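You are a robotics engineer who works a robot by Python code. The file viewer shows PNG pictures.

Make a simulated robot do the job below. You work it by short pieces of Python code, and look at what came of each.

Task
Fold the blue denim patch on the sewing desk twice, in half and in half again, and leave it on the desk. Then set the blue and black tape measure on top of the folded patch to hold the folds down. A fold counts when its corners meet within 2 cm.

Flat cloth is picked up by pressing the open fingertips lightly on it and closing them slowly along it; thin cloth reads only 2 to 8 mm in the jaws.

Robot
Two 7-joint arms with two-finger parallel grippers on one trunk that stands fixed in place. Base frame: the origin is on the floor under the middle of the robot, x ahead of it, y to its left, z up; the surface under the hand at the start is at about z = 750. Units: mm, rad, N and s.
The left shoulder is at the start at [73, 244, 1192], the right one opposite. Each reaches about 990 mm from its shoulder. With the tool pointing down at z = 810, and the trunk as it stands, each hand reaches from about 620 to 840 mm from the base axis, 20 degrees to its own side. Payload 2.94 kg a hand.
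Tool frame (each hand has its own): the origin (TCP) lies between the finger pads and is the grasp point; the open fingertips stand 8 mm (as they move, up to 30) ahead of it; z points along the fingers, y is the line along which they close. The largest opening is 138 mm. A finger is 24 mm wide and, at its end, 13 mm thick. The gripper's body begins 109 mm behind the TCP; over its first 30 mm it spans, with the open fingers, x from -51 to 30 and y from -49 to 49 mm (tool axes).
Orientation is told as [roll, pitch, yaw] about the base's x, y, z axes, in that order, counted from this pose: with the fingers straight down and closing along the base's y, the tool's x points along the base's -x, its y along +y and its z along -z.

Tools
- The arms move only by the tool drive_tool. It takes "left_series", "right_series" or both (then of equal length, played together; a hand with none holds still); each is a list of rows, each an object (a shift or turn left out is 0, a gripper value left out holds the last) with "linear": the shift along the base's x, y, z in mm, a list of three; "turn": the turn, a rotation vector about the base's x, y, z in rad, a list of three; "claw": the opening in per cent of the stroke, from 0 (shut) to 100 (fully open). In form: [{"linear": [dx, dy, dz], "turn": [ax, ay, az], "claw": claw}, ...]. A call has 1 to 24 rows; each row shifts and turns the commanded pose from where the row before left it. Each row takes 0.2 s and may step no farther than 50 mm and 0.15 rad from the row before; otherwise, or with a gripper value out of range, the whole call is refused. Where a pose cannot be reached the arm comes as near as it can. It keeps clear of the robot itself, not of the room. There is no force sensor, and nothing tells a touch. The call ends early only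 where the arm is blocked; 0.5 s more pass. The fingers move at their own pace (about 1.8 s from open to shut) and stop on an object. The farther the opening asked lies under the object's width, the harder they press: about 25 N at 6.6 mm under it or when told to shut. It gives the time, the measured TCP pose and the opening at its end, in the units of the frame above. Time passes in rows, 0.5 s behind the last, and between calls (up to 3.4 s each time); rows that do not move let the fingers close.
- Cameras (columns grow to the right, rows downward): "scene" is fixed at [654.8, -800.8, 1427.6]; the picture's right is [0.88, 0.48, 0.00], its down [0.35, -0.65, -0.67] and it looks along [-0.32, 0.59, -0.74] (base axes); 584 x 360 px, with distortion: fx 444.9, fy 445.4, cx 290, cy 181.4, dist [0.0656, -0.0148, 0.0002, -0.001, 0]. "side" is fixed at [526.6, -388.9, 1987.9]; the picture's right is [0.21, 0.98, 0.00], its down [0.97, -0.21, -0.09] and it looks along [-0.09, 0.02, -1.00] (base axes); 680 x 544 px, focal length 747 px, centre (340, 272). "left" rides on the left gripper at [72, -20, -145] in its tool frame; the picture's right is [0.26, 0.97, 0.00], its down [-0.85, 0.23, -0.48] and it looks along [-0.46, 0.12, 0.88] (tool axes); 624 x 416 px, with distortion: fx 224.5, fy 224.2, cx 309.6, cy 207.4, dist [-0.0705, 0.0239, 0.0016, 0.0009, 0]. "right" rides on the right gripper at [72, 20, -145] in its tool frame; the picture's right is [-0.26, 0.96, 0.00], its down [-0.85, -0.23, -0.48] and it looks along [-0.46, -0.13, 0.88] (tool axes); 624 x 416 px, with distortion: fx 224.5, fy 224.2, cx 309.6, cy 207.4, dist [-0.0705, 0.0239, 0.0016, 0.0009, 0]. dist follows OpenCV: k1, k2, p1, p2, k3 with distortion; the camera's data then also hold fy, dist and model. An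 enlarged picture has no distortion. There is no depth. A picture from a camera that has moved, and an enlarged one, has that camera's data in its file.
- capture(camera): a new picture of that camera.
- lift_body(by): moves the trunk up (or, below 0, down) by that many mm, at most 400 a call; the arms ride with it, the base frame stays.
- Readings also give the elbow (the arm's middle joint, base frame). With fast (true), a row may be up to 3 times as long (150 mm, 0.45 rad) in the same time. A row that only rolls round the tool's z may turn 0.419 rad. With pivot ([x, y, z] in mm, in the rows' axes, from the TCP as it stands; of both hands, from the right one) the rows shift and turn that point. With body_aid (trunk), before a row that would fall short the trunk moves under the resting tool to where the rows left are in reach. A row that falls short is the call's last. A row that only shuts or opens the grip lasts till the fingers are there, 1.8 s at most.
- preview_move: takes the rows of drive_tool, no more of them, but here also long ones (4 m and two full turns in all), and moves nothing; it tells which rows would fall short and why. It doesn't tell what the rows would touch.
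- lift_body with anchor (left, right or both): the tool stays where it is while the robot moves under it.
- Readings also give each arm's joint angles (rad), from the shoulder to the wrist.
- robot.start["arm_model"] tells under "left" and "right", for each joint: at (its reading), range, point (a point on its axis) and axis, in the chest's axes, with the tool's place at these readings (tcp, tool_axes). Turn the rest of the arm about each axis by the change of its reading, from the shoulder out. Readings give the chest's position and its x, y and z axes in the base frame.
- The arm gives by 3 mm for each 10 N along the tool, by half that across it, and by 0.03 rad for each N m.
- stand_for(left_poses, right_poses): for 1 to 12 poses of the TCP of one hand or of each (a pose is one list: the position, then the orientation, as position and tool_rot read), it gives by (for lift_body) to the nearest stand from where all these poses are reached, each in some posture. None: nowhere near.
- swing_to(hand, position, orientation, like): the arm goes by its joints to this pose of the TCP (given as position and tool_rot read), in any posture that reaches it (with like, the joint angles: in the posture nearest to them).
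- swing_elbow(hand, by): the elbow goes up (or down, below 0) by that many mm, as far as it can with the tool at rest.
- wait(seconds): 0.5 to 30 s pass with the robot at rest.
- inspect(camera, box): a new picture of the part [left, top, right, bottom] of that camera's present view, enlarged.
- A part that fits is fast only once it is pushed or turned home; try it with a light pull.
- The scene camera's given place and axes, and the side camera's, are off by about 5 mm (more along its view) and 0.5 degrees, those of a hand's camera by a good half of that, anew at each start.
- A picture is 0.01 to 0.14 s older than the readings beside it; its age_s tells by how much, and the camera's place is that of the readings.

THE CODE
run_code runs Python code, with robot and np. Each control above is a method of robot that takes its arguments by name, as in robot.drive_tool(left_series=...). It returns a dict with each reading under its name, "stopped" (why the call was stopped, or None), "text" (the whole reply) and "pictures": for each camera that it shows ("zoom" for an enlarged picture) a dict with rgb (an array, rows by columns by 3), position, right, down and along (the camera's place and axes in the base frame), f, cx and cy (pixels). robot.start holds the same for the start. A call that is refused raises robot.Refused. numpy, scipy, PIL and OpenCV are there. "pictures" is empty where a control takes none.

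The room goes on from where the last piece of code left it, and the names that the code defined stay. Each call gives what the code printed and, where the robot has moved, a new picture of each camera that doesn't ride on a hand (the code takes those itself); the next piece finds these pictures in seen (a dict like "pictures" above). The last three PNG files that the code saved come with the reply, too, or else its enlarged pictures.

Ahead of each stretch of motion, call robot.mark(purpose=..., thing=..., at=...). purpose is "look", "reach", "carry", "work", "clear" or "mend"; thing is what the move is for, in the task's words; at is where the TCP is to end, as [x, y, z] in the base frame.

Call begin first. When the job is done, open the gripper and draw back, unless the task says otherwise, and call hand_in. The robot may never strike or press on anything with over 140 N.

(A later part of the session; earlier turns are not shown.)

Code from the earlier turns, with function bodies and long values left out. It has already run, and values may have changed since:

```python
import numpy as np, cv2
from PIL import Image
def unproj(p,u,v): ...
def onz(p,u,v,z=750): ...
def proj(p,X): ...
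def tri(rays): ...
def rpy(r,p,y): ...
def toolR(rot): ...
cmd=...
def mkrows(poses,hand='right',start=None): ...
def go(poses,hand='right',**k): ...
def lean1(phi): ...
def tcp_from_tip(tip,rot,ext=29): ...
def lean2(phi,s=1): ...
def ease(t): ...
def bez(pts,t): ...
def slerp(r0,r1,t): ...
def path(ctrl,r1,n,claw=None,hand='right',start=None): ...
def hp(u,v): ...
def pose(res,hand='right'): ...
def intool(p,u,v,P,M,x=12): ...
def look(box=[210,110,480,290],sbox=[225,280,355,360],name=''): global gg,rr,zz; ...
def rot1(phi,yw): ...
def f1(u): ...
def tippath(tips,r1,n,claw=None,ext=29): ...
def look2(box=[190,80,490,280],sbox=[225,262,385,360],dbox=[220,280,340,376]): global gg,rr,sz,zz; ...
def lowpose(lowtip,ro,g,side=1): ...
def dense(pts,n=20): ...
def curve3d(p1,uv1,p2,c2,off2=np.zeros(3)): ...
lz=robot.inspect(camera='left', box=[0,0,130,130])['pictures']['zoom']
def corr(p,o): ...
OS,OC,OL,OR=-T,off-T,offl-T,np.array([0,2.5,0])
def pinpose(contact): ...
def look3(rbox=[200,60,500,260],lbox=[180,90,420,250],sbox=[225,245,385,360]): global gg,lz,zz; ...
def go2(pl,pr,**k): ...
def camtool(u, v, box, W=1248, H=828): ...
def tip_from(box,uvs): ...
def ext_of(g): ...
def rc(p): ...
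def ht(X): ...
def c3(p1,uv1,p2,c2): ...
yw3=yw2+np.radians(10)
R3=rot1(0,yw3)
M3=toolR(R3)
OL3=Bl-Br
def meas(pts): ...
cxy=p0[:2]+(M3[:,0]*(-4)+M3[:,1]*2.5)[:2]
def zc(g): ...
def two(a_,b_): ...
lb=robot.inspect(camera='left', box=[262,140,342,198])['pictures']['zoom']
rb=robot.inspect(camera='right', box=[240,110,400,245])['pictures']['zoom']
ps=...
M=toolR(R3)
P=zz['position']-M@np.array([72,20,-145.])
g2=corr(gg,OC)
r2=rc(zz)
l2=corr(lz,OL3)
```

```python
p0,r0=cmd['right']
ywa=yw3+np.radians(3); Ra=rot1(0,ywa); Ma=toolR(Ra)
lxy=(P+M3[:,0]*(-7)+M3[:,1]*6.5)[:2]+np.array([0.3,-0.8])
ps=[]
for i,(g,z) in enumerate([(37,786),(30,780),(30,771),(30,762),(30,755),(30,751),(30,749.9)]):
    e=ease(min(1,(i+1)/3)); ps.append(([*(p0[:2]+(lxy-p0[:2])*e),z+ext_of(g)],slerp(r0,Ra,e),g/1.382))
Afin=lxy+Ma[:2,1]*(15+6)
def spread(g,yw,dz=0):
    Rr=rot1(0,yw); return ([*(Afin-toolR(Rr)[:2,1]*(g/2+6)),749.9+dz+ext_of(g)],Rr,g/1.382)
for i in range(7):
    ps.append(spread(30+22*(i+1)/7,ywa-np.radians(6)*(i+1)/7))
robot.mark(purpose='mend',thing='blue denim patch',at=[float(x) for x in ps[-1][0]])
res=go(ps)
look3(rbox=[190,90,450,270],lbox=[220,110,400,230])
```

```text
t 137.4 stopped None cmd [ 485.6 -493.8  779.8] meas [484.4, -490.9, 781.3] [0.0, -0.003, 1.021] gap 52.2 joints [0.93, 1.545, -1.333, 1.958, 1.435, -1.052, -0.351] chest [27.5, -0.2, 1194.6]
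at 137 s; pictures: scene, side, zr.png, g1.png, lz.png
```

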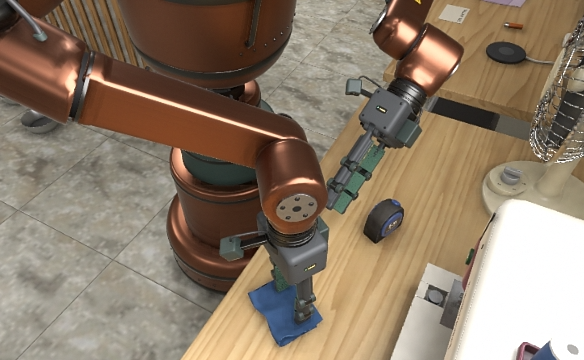

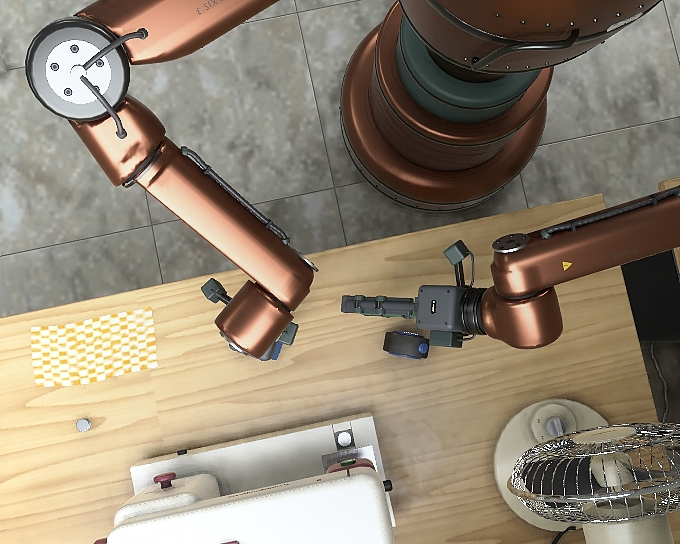

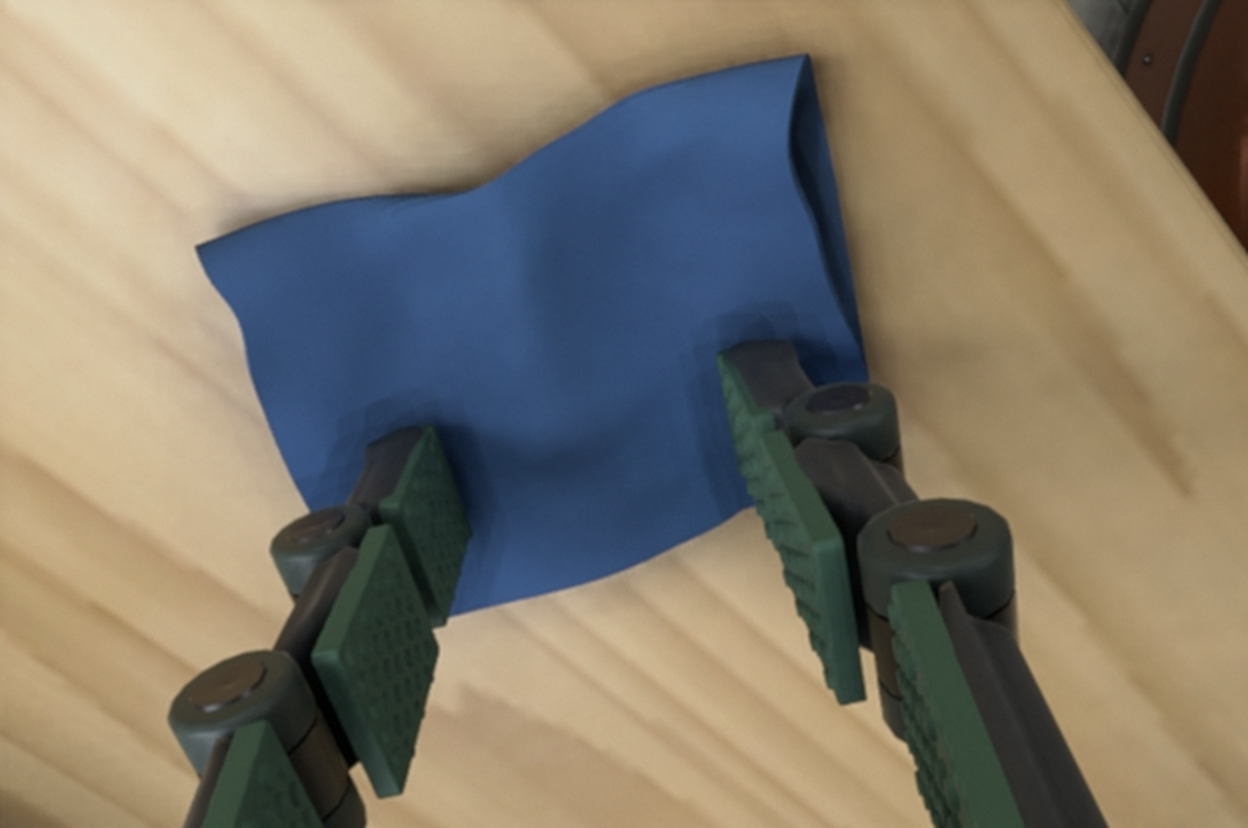

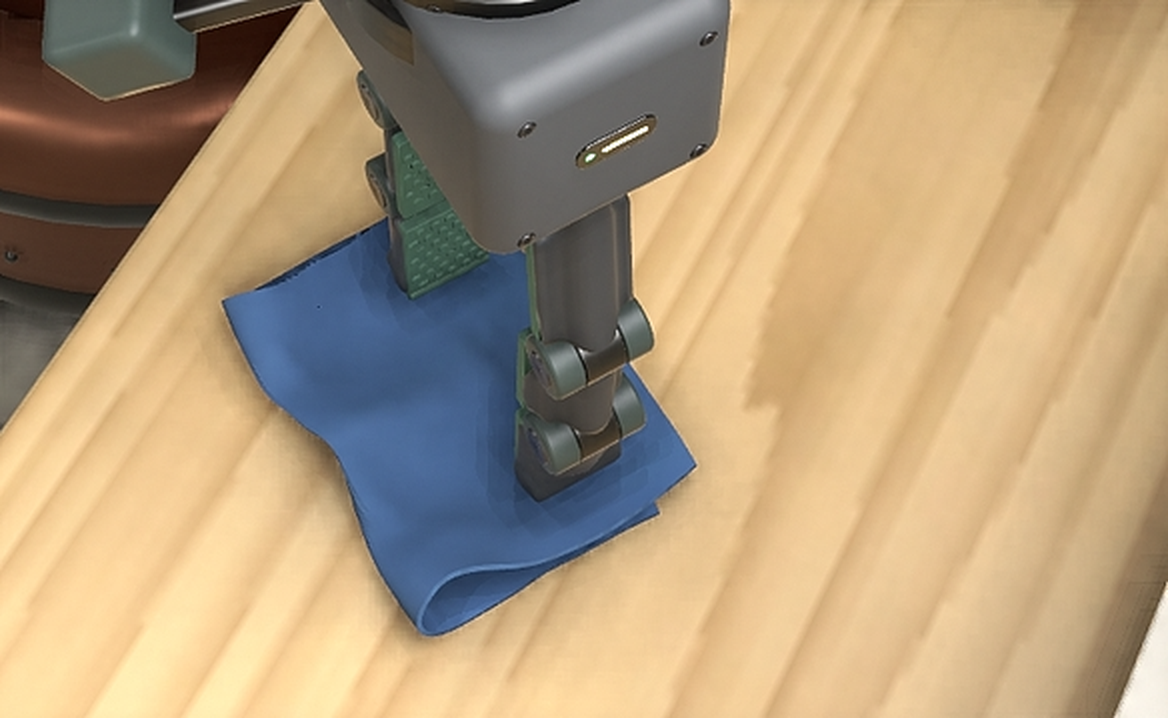

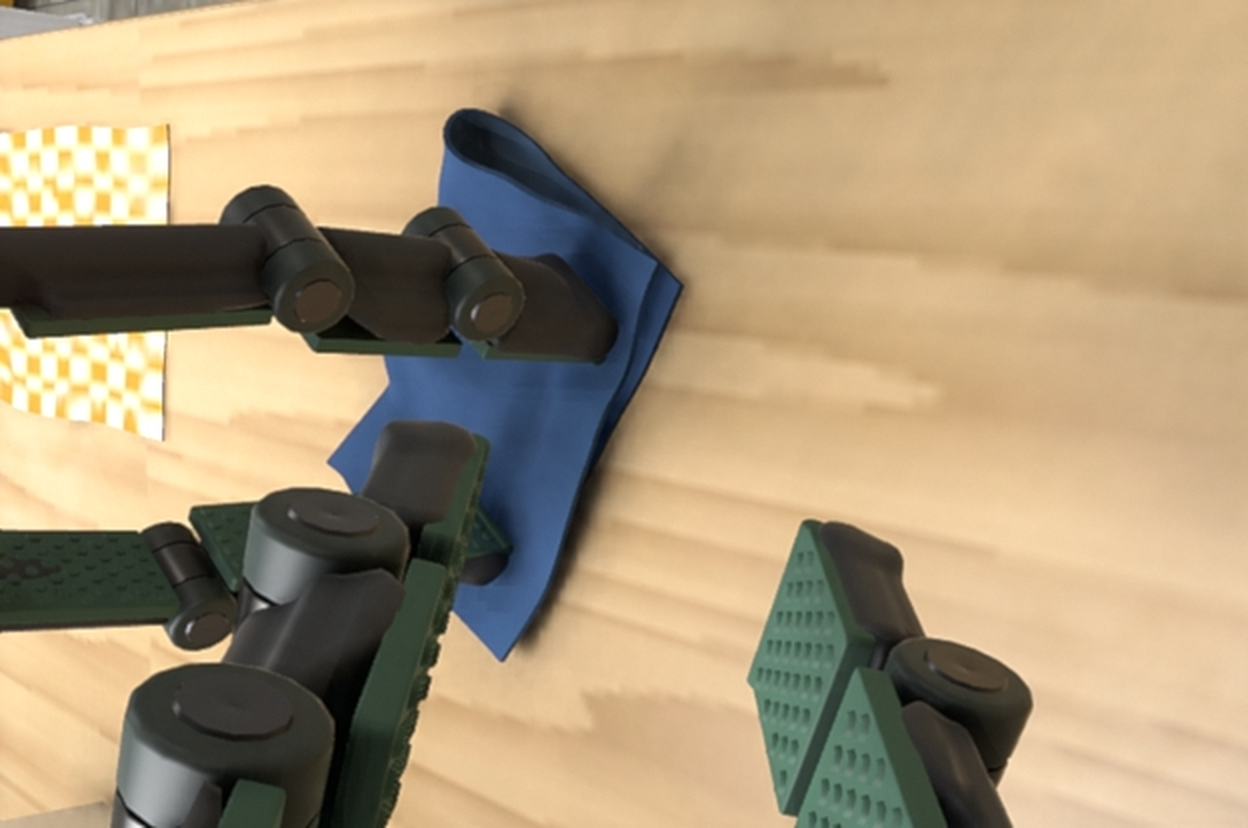

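```python
M=toolR(cmd['right'][1]); P=zz['position']-M@np.array([72,20,-145.]); print(P)
g2=corr(gg,OC); r2=rc(zz); l2=corr(lz,OL3)
meas([('A',onz(l2,*hp(658,261),754)),('B',onz(l2,*hp(684,286),752)),('C',onz(g2,*hp(658,514),752)),('Ds',onz(g2,*hp(696,465),754)),
 ('D',tri([unproj(g2,*hp(696,465)),unproj(l2,*hp(503,660))])[0]),('fA',tri([unproj(g2,*hp(222,301)),unproj(r2,*hp(807,55))])[0]),('fD',tri([unproj(g2,*hp(428,636)),unproj(r2,*hp(195,246))])[0]),
 ('A edge',onz(r2,*hp(866,370),753)),('D edge',onz(r2,*hp(305,505),755)),('D bottom edge',onz(g2,*hp(580,555),752)),('D top edge',onz(g2,*hp(615,533),755))])
for k in range(2):
    if k==0: print('finger tips scene',ht(onz(g2,*hp(410,298),753.5)),ht(onz(g2,*hp(541,501),753.5)),ht(onz(g2,*hp(619,453),753.5)))
print('finger tip left',ht(onz(l2,*hp(603,364),753.5)),ht(onz(l2,*hp(513,549),753.5)))
g3=robot.inspect(camera='scene', box=[270,300,335,350])['pictures']['zoom']
Image.fromarray(g3['rgb']).resize((1168,718),Image.LANCZOS).save('g3.png')
lb=robot.inspect(camera='left', box=[262,140,352,210])['pictures']['zoom']
Image.fromarray(lb['rgb']).resize((1248,828),Image.LANCZOS).save('lb.png')
```

```text
[ 484.7 -491.4  781.2]
A [ 446.7 -446.8  754. ] [-18.3  55.7 754. ]
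B [ 451.2 -440.7  752. ] [-25.8  55.  752. ]
C [ 536.8 -509.3  752. ] [-11.9 -53.8 752. ]
Ds [ 539.8 -494.   754. ] [-26.5 -48.4 754. ]
D [ 541.1 -493.   753. ] [-28. -49. 753.]
fA [ 412.6 -514.   759.1] [ 56.9  49.8 759.1]
fD [ 502.  -565.3  755.9] [ 54.1 -53.3 755.9]
A edge [ 438.4 -465.4  753. ] [  2.   53.1 753. ]
D edge [ 529.2 -523.4  755. ] [  4.1 -54.6 755. ]
D bottom edge [ 524.5 -528.1  752. ] [ 10.5 -53.  752. ]
D top edge [ 530.1 -520.1  755. ] [  0.8 -53.7 755. ]
finger tips scene [ 13.2  28.8 753.5] [ 12.1 -36.8 753.5] [-11.5 -35.7 753.5]
finger tip left [-16.7  28.7 753.5] [-16.8 -24.8 753.5]
at 137 s; pictures: g3.png, lb.png
```

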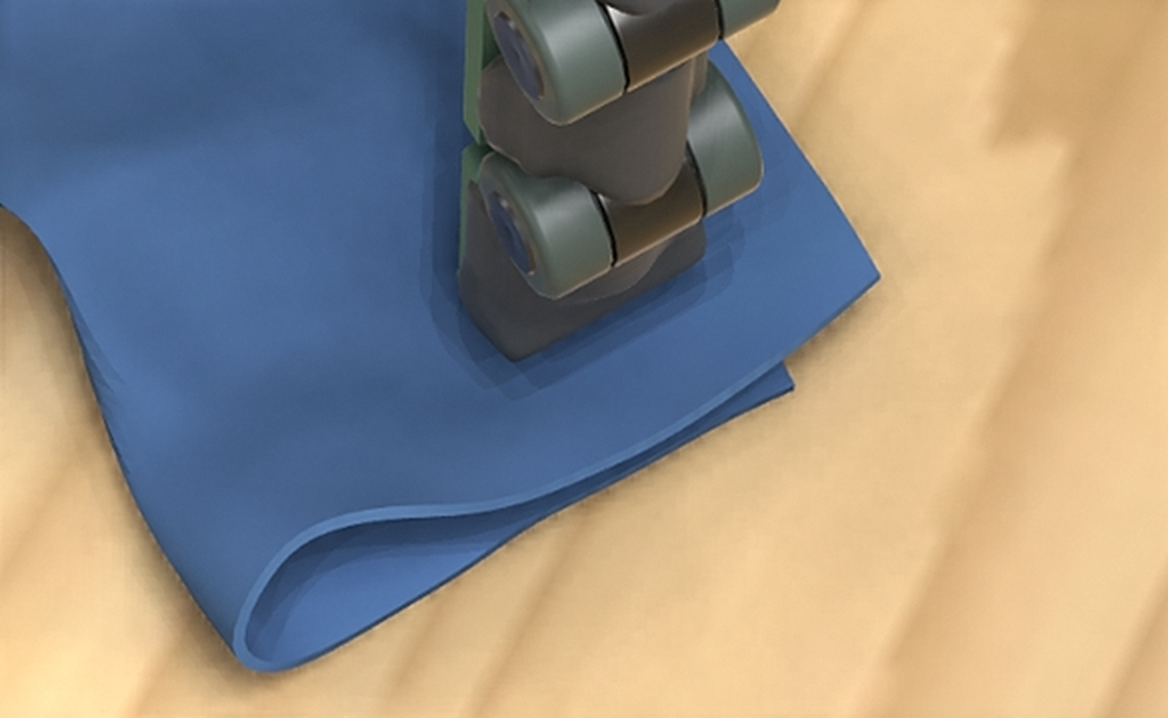

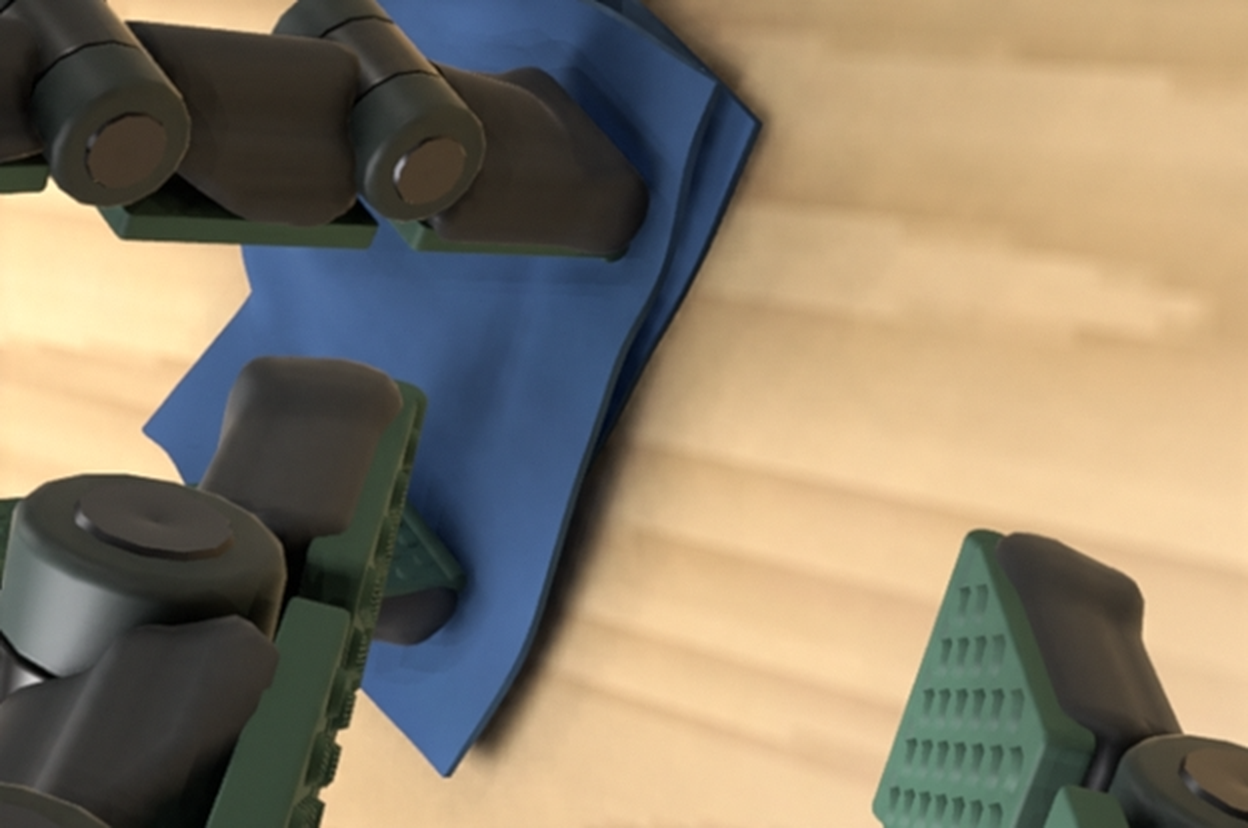

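```python
R4=cmd['right'][1]; M4=toolR(R4); pxy=cmd['right'][0][:2].copy()
ps=[([*pxy,749.9+ext_of(g)],R4,g/1.382) for g in np.linspace(52,12.5,13)[1:]]
robot.mark(purpose='work',thing='blue denim patch',at=[float(x) for x in ps[-1][0]])
res=go(ps)
look3(rbox=[190,90,450,270],lbox=[240,120,380,215])
```

```text
t 140.5 stopped None cmd [ 485.6 -493.8  777.6] meas [485.0, -491.7, 781.9] [0.002, -0.004, 1.023] gap 10.5 joints [0.927, 1.543, -1.332, 1.955, 1.435, -1.051, -0.358] chest [27.7, -0.1, 1194.6]
at 141 s; pictures: scene, side, zr.png, g1.png, lz.png
```

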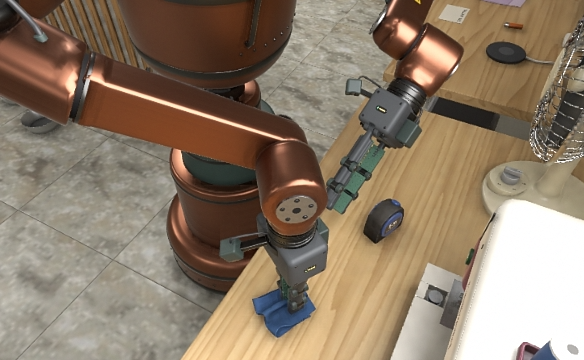

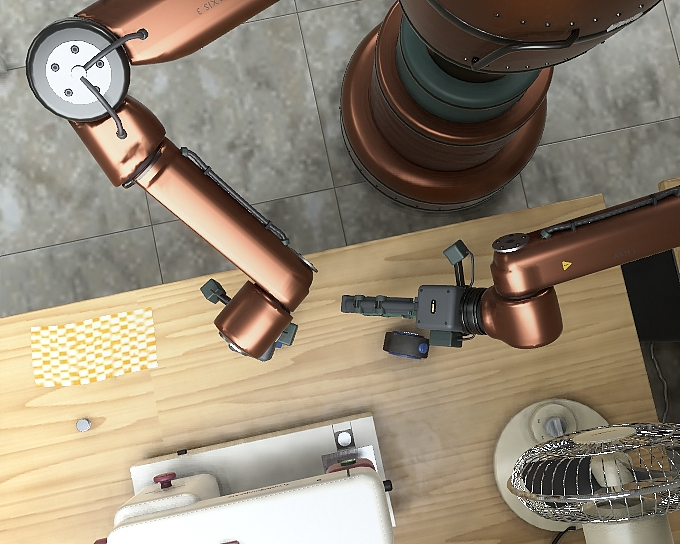

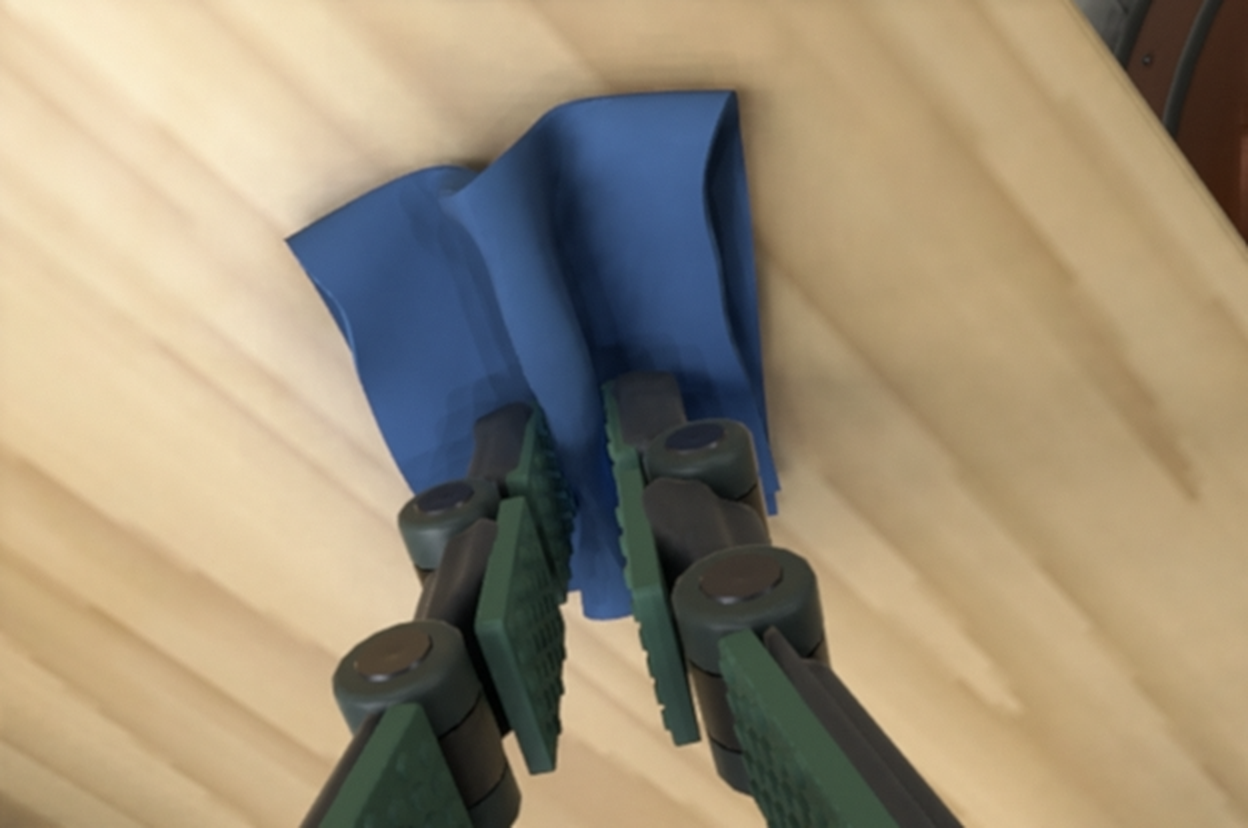

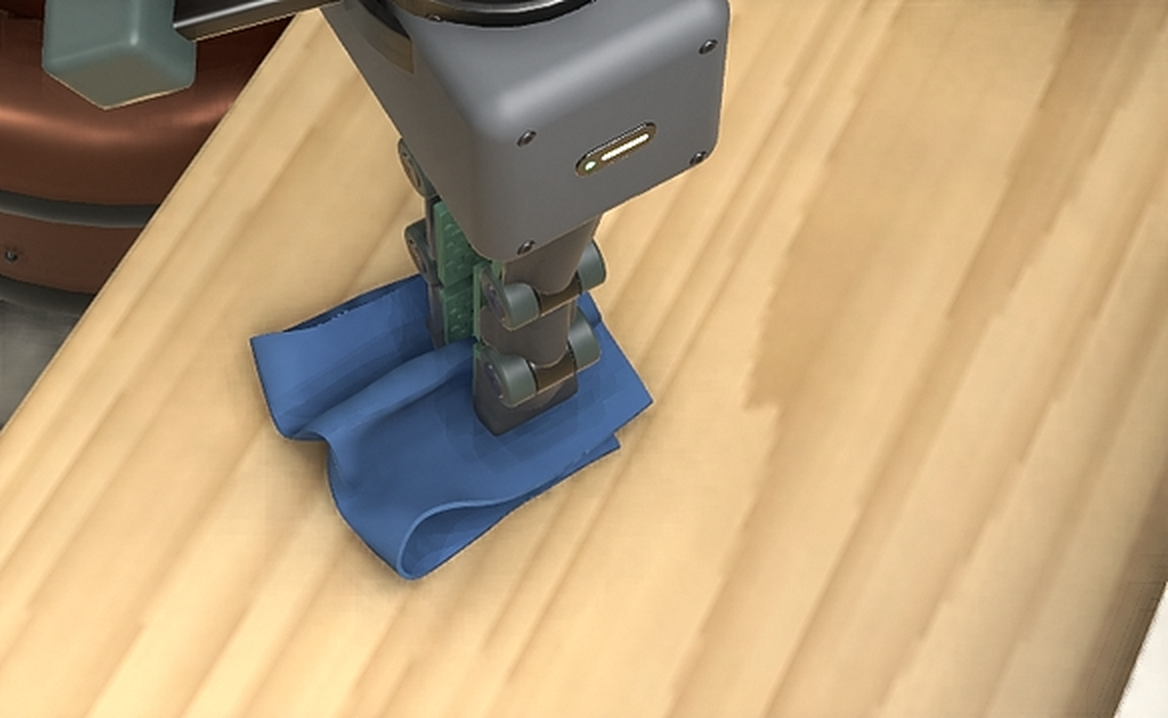

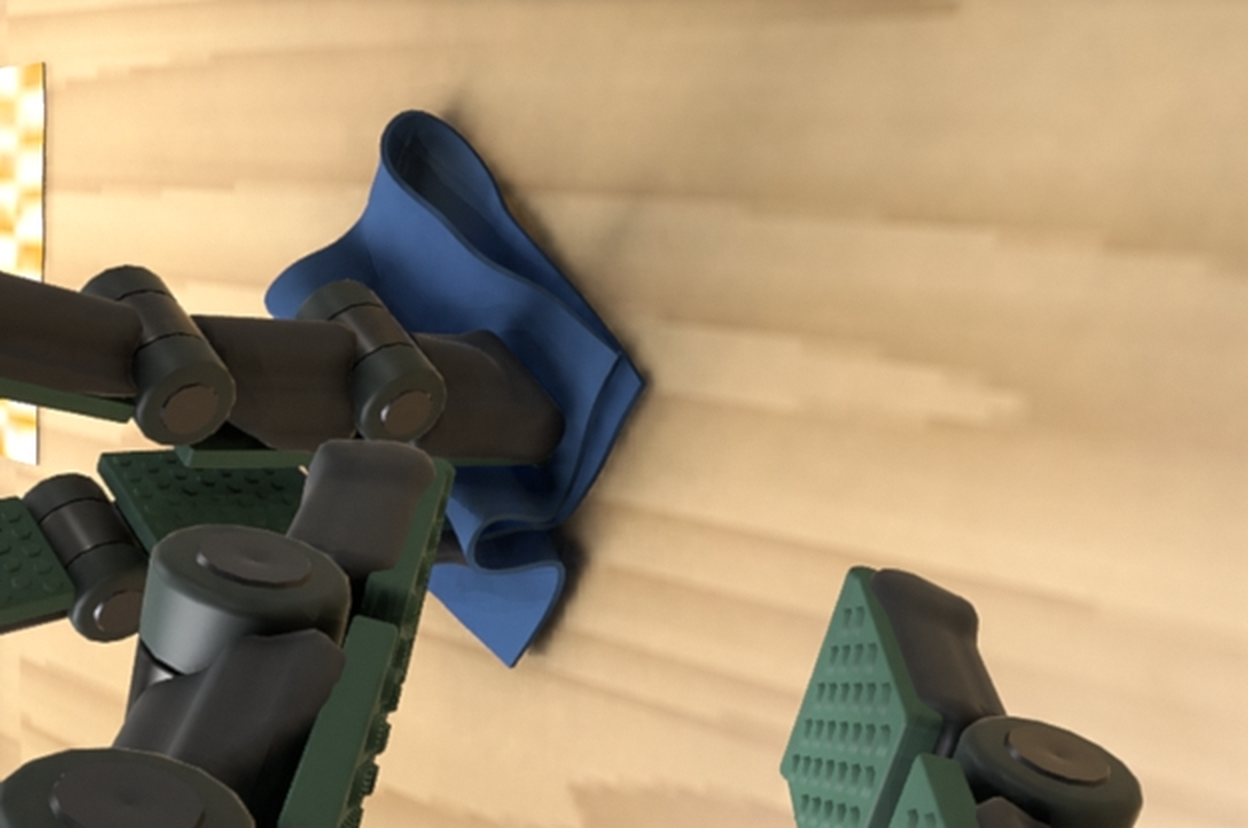

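```python
p0,r0=cmd['right']
ps=[(p0+[0,0,2],R4,9.2/1.382),(p0+[0,0,4],R4,None)]
ps+=path([p0+[0,4,25],p0+[0,12,46]],rot1(0,1.1),8,start=(ps[-1][0],R4))
robot.mark(purpose='work',thing='blue denim patch',at=[float(x) for x in ps[-1][0]])
res=go(ps)
look3(rbox=[190,90,450,270],lbox=[210,110,380,225])
```

```text
t 142.9 stopped None cmd [ 485.6 -481.8  823.6] meas [485.8, -480.6, 825.8] [0.001, -0.003, 1.097] gap 6.0 joints [0.977, 1.593, -1.288, 2.025, 1.489, -1.127, -0.41] chest [27.4, -0.9, 1194.9]
at 143 s; pictures: scene, side, zr.png, g1.png, lz.png
```

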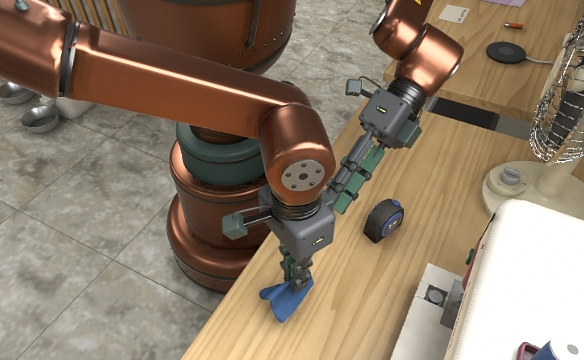

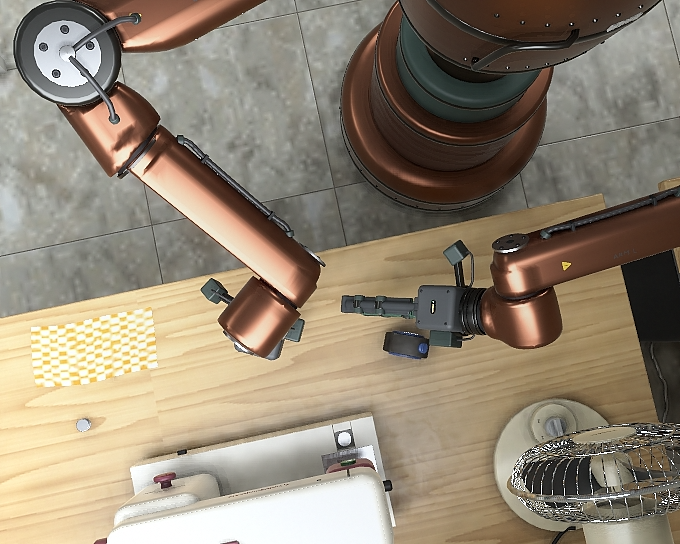

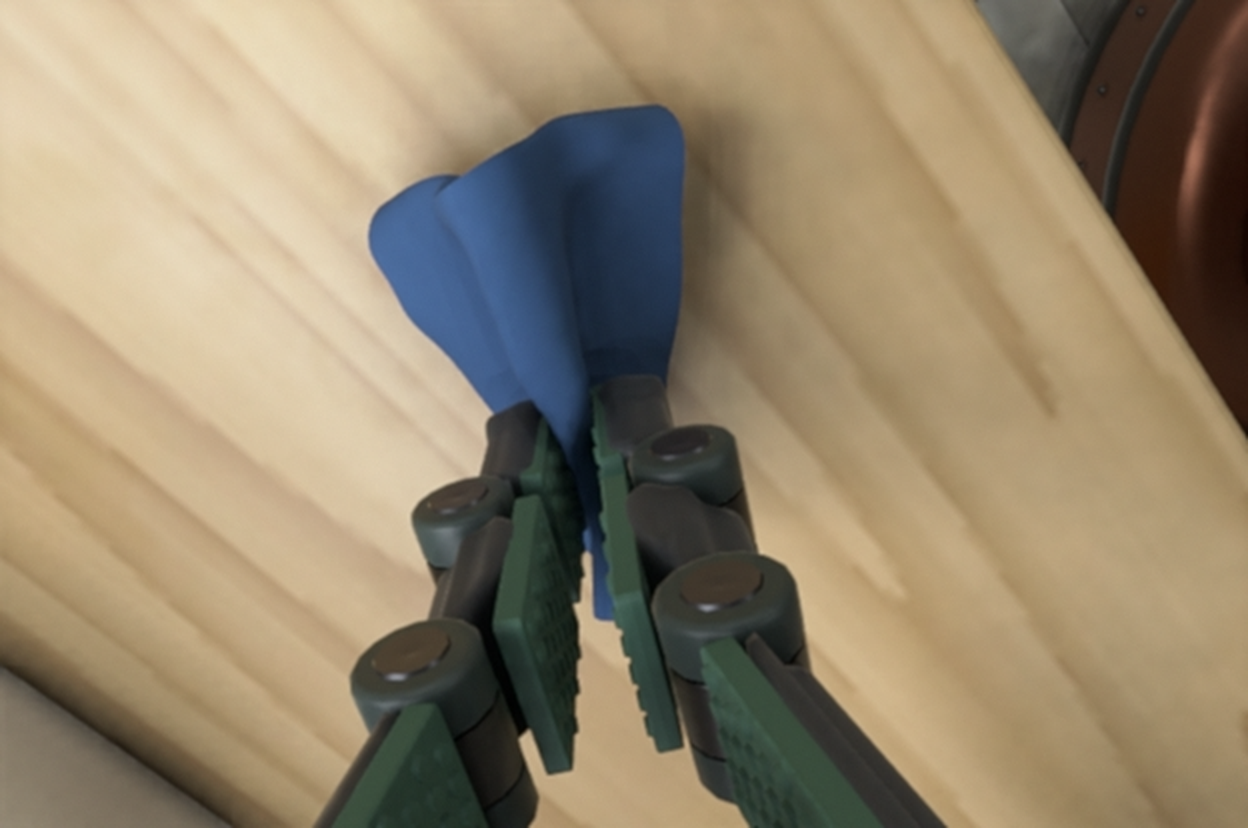

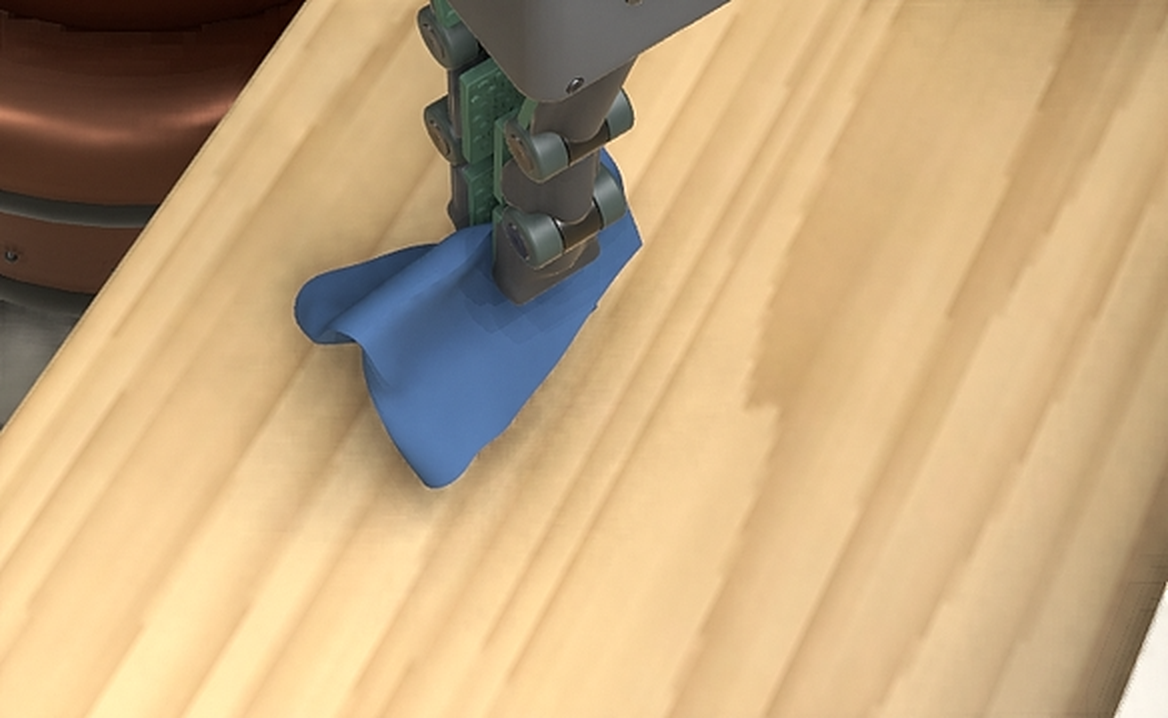

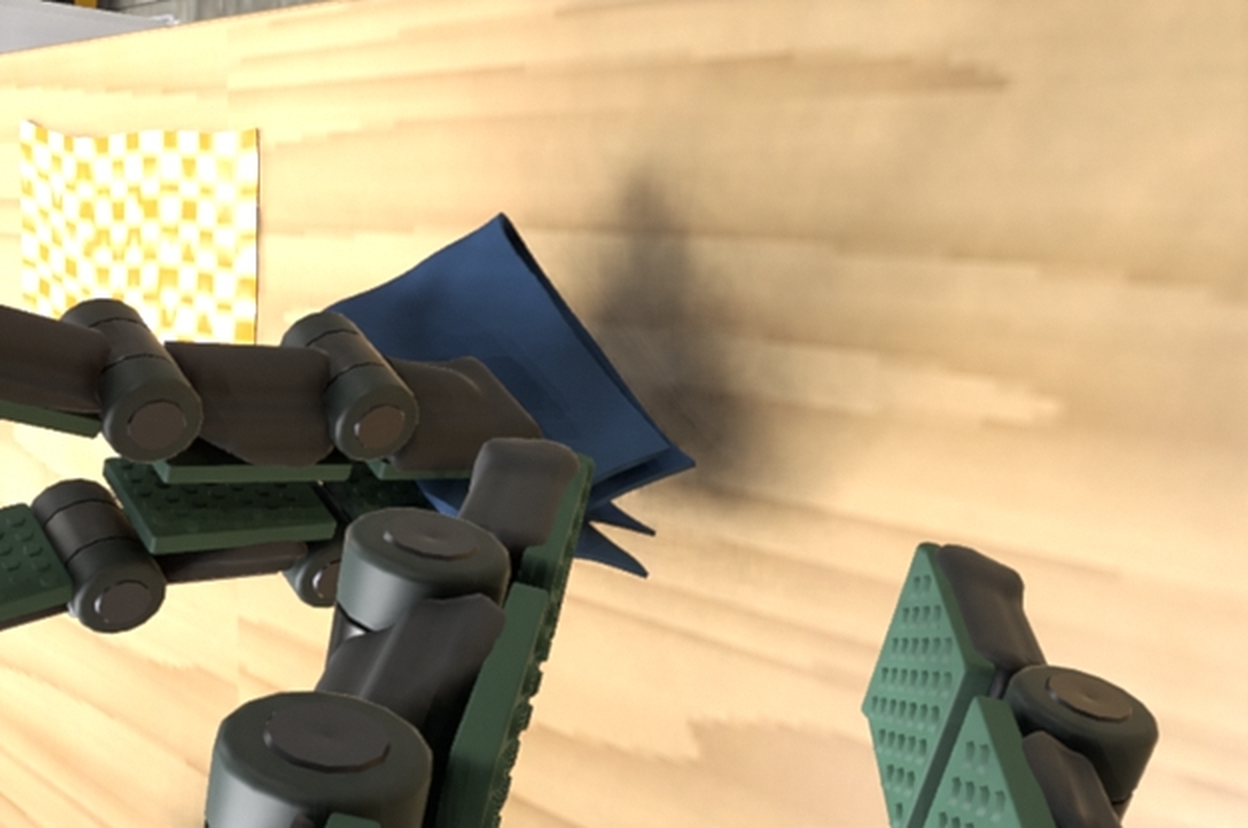

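```python
ywf=np.radians(-65); phf=-1.17
RF=rot1(phf,ywf); fdir=np.array([-np.sin(ywf),np.cos(ywf),0]); tdir=np.array([-np.cos(ywf),-np.sin(ywf),0])
tipF=np.array([478,-462,767.])
p0,r0=cmd['right']; t0=p0+toolR(r0)[:,2]*28
t1=tipF+fdir*25+[0,0,27]
ps=[];n=24
def sm(t): t=np.clip(t,0,1); return 0.55*ease(t)+0.45*t
for i in range(n):
    t=(i+1)/n
    ro=rot1(phf*sm((t-0.25)/0.75),1.1+(ywf-1.1)*sm(t))
    tip=t0+(t1-t0)*ease(t)+np.array([0,0,12])*np.sin(np.pi*t)
    ps.append((tcp_from_tip(tip,ro,28),ro,None))
print(max(np.linalg.norm(r_['turn']) for r_ in mkrows(ps)))
print(robot.preview_move(right_series=mkrows(ps))['text'])
print(robot.preview_move(right_series=mkrows(ps[1::2]+[(tcp_from_tip(tipF,RF,28),RF),(tcp_from_tip(tipF-fdir*60,RF,28),RF)]))['text'])
```

```text
0.14671950922907323
every row is in reach
every row is in reach
at 143 s; pictures: scene, side
```

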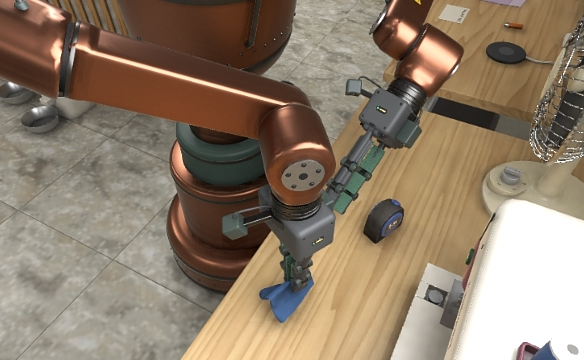

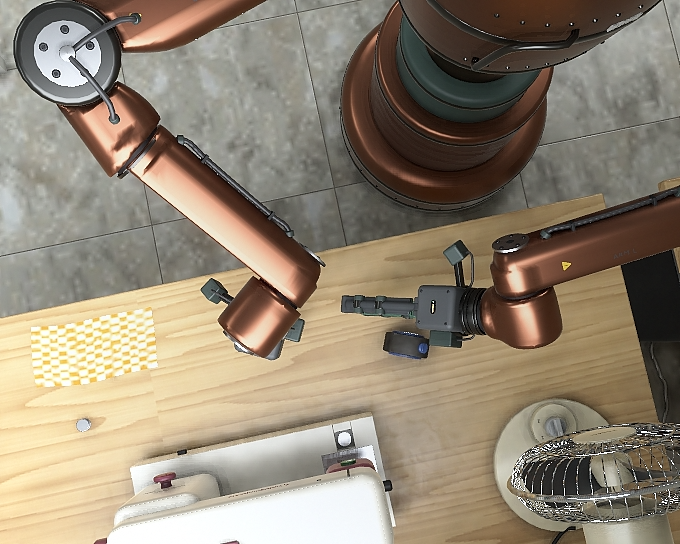

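```python
def rotp(psi,yw): return rpy(0,0,yw)*rpy(0,psi,0)
tc=np.array([560.2,-283.4,0]); ta=np.radians(67.6); tax=np.array([np.cos(ta),np.sin(ta),0])
for psi in (0.35,0.5):
    Rg=rotp(psi,ta); Rp=rotp(psi,np.radians(115))
    padc=tc+tax*12+[0,0,794]; g_tcp=padc-toolR(Rg)[:,2]*15
    pc=tipF+tdir*17+fdir*22; pc[2]=0
    p_tcp=pc+tdir*12+[0,0,801]-toolR(Rp)[:,2]*15
    pl=[(g_tcp+[0,0,70],Rg),(g_tcp,Rg),(g_tcp+[0,0,30],Rg),(p_tcp+[0,0,30],Rp),(p_tcp,Rp),(p_tcp-fdir*17,Rp),(p_tcp-fdir*17+tdir*30+[0,0,80],Rp)]
    print(psi,g_tcp,p_tcp,'wrist',g_tcp-toolR(Rg)[:,2]*257,p_tcp-toolR(Rp)[:,2]*257)
    pr=[ps[5],ps[11],ps[17],ps[23]]+[(tcp_from_tip(tipF,RF,28),RF)]*3
    print(robot.preview_move(left_series=mkrows(pl,'left'),right_series=mkrows(pr))['text'])
fz=robot.inspect(camera='side', box=[470,370,680,544])['pictures']['zoom']
Image.fromarray(fz['rgb']).save('fz.png')
fs=robot.inspect(camera='scene', box=[440,20,584,220])['pictures']['zoom']
Image.fromarray(fs['rgb']).resize((1168,718),Image.LANCZOS).save('fs.png')
```

```text
0.35 [ 566.7 -267.6  808.1] [ 483.5 -421.8  815.1] wrist [ 600.3 -186.1 1049.5] [ 446.3 -341.9 1056.5]
left hand would fall short: row 4, 5, 6, 7 (row 4: joint 2, 7 at its end (1 is at the shoulder); short by 35.0 mm and 0.157 rad; the last pose is in reach with the trunk moved by 50.0 mm; with body_aid the robot looks for a place from which the rows are in reach)
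0.5 [ 567.5 -265.7  807.2] [ 482.6 -419.9  814.2] wrist [ 614.5 -151.7 1032.7] [ 430.6 -308.2 1039.7]
left hand would fall short: row 4, 5, 6, 7 (row 4: joint 2, 5, 7 at its end (1 is at the shoulder); short by 28.0 mm and 0.14 rad; another posture of the arm reaches the last pose; with body_aid the robot looks for a place from which the rows are in reach)
at 143 s; pictures: scene, side, fz.png, fs.png
```

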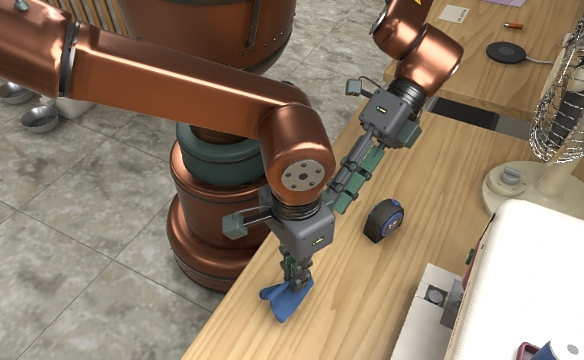

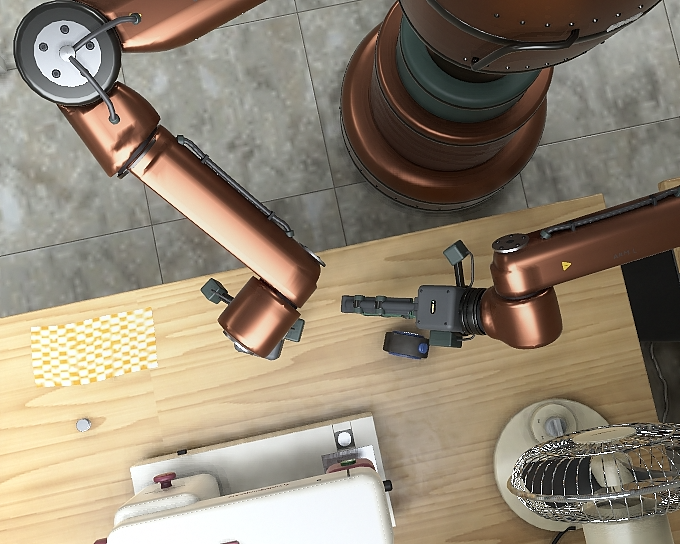

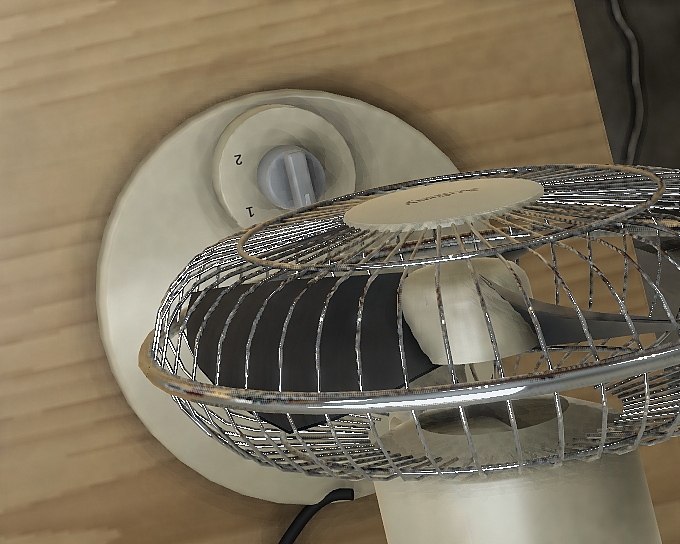

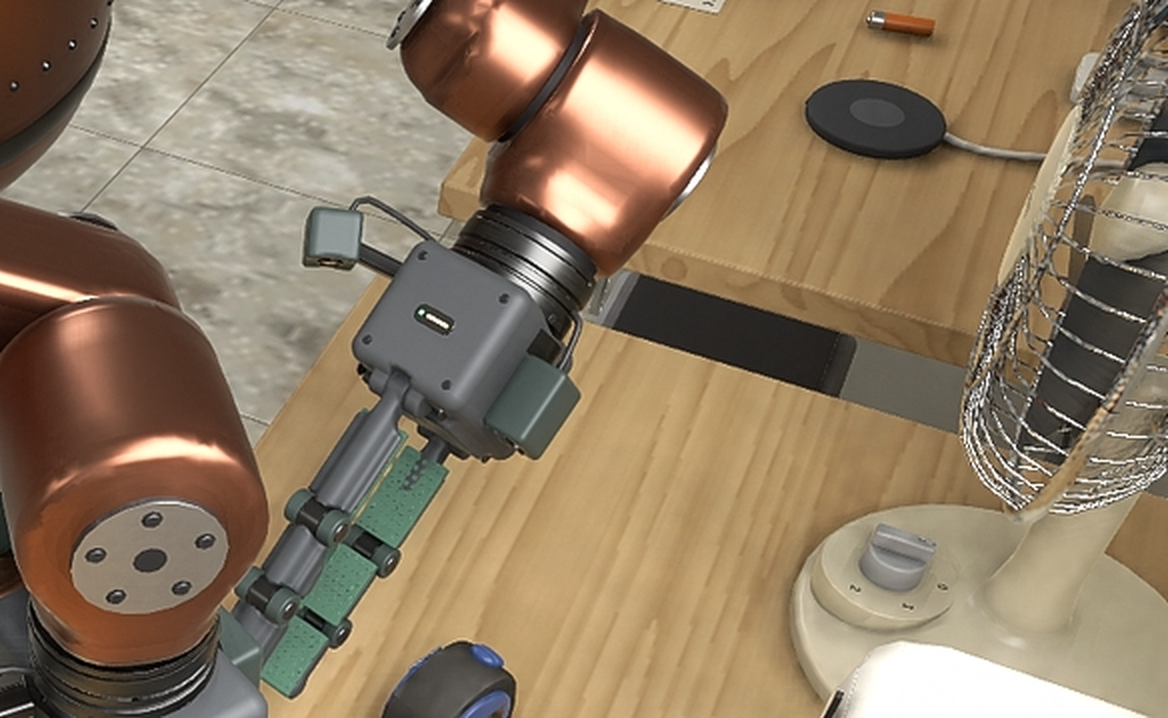

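```python
sd=robot.capture(camera='side')['pictures']['side']
print('housing far end',onz(sd,535,348,1031),onz(sd,562,330,1031),'hub',tri([unproj(fz,445,205),unproj(fs,*hp(1035,200))]))
import itertools
def lplan(psi,flip,yawp,c):
    fl=rpy(0,0,np.pi) if flip else rpy(0,0,0)
    Rg=rotp(psi,ta)*fl; Rp=rotp(psi,np.radians(yawp))*fl
    t_=np.array([np.cos(np.radians(yawp)),np.sin(np.radians(yawp)),0]); f_=np.array([t_[1],-t_[0],0])
    g_tcp=tc+tax*12+[0,0,794]-toolR(Rg)[:,2]*15
    p_tcp=np.array([*c,801.])+t_*12-toolR(Rp)[:,2]*15
    return [(g_tcp+[0,0,60],Rg),(g_tcp,Rg),(g_tcp+[0,0,30],Rg),(p_tcp+[0,0,30],Rp),(p_tcp,Rp),(p_tcp-f_*17,Rp),(p_tcp-f_*17+t_*30+[0,0,70],Rp)]
pr7=[ps[5],ps[11],ps[17],ps[23]]+[(tcp_from_tip(tipF,RF,28),RF)]*3
for flip,psi,yawp,c in itertools.product((0,1),(0.35,0.55),(80,100,115),((490,-425),(480,-390))):
    tx=robot.preview_move(left_series=mkrows(lplan(psi,flip,yawp,c),'left'),right_series=mkrows(pr7))['text']
    print(flip,psi,yawp,c,tx[:150])
```

```text
housing far end [ 590.1 -148.4 1031. ] [ 575.  -109.5 1031. ] hub (array([ 722.3,  -83. , 1017.7]), [np.float64(4.279435562162372), np.float64(4.27943556216254)])
0 0.35 80 (490, -425) every row is in reach
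0 0.35 80 (480, -390) every row is in reach
0 0.35 100 (490, -425) left hand would fall short: row 5, 6 (row 5: joint 2, 7 at its end (1 is at the shoulder); short by 11.0 mm and 0.0 rad; another posture of the arm re
0 0.35 100 (480, -390) every row is in reach
0 0.35 115 (490, -425) left hand would fall short: row 4, 5, 6, 7 (row 4: joint 2, 5, 7 at its end (1 is at the shoulder); short by 29.0 mm and 0.14 rad; the last pose is in
0 0.35 115 (480, -390) left hand would fall short: row 4, 5, 6, 7 (row 4: joint 5, 7 at its end (1 is at the shoulder); short by 24.0 mm and 0.14 rad; another posture of the
0 0.55 80 (490, -425) every row is in reach
0 0.55 80 (480, -390) every row is in reach
0 0.55 100 (490, -425) every row is in reach
0 0.55 100 (480, -390) every row is in reach
0 0.55 115 (490, -425) left hand would fall short: row 4, 5, 6, 7 (row 4: joint 5, 7 at its end (1 is at the shoulder); short by 25.0 mm and 0.14 rad; another posture of the
0 0.55 115 (480, -390) left hand would fall short: row 4, 5, 6, 7 (row 4: joint 5, 7 at its end (1 is at the shoulder); short by 23.0 mm and 0.14 rad; another posture of the
1 0.35 80 (490, -425) every row is in reach
1 0.35 80 (480, -390) every row is in reach
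1 0.35 100 (490, -425) every row is in reach
1 0.35 100 (480, -390) every row is in reach
1 0.35 115 (490, -425) every row is in reach
1 0.35 115 (480, -390) every row is in reach
1 0.55 80 (490, -425) every row is in reach
1 0.55 80 (480, -390) every row is in reach
1 0.55 100 (490, -425) every row is in reach
1 0.55 100 (480, -390) every row is in reach
1 0.55 115 (490, -425) every row is in reach
1 0.55 115 (480, -390) every row is in reach
at 143 s; pictures: scene, side
```

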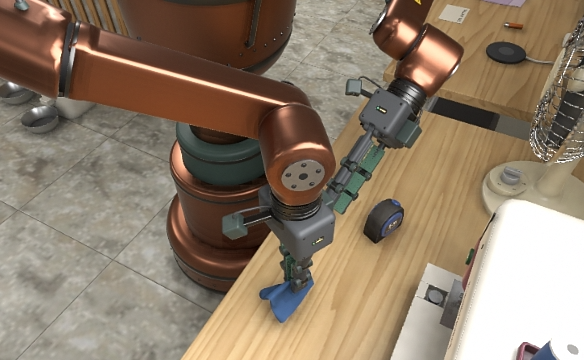

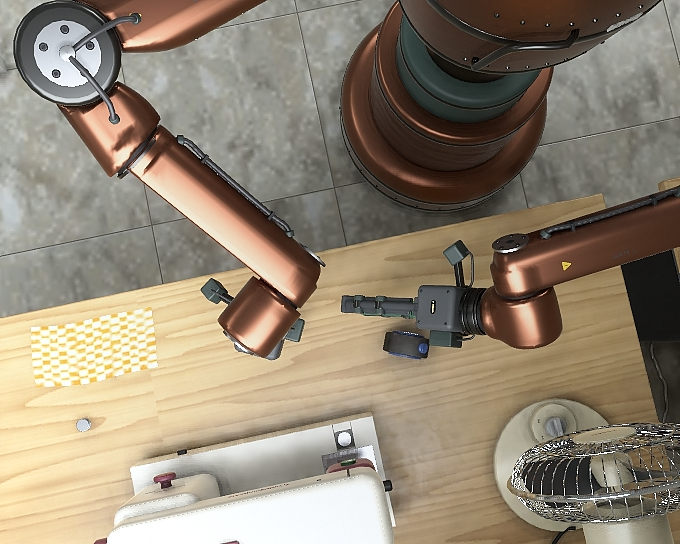

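```python
ywf=np.radians(-83)
RF=rot1(phf,ywf); fdir=np.array([-np.sin(ywf),np.cos(ywf),0]); tdir=np.array([-np.cos(ywf),-np.sin(ywf),0])
tipF=np.array([475,-446,767.])
t1=tipF+fdir*25+[0,0,27]
def sm(t): t=np.clip(t,0,1); return 0.3*ease(t)+0.7*t
ps=[];n=24
for i in range(n):
    t=(i+1)/n
    ro=rot1(phf*sm((t-0.2)/0.8),1.1+(ywf-1.1)*sm(t))
    tip=t0+(t1-t0)*ease(t)+np.array([0,0,12])*np.sin(np.pi*t)
    ps.append((tcp_from_tip(tip,ro,28),ro,None))
print(max(np.linalg.norm(r_['turn']) for r_ in mkrows(ps)))
tx=robot.preview_move(right_series=mkrows(ps))['text']; print(tx)
pr7=[ps[5],ps[11],ps[17],ps[23]]+[(tcp_from_tip(tipF,RF,28),RF)]*2+[(tcp_from_tip(tipF-fdir*60,RF,28),RF)]
tx2=robot.preview_move(left_series=mkrows(lplan(0.5,0,97,(tipF+tdir*17+fdir*22)[:2]),'left'),right_series=mkrows(pr7))['text']; print(tx2)
if tx.startswith('every') and tx2.startswith('every'):
    robot.mark(purpose='carry',thing='blue denim patch',at=[float(x) for x in tcp_from_tip(tipF,RF,28)])
    res=go(ps)
    look3(rbox=[190,90,450,270],lbox=[200,130,400,265],sbox=[250,230,390,330])
```

```text
0.1425586636120959
every row is in reach
every row is in reach
t 148.7 stopped None cmd [ 474.2 -446.1  804.9] meas [474.1, -445.0, 807.1] [1.168, 0.005, -1.449] gap 5.6 joints [-0.354, 1.4, -0.276, 2.197, 2.592, 0.468, 0.213] chest [26.4, -0.4, 1200.2]
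at 149 s; pictures: scene, side, zr.png, g1.png, lz.png
```

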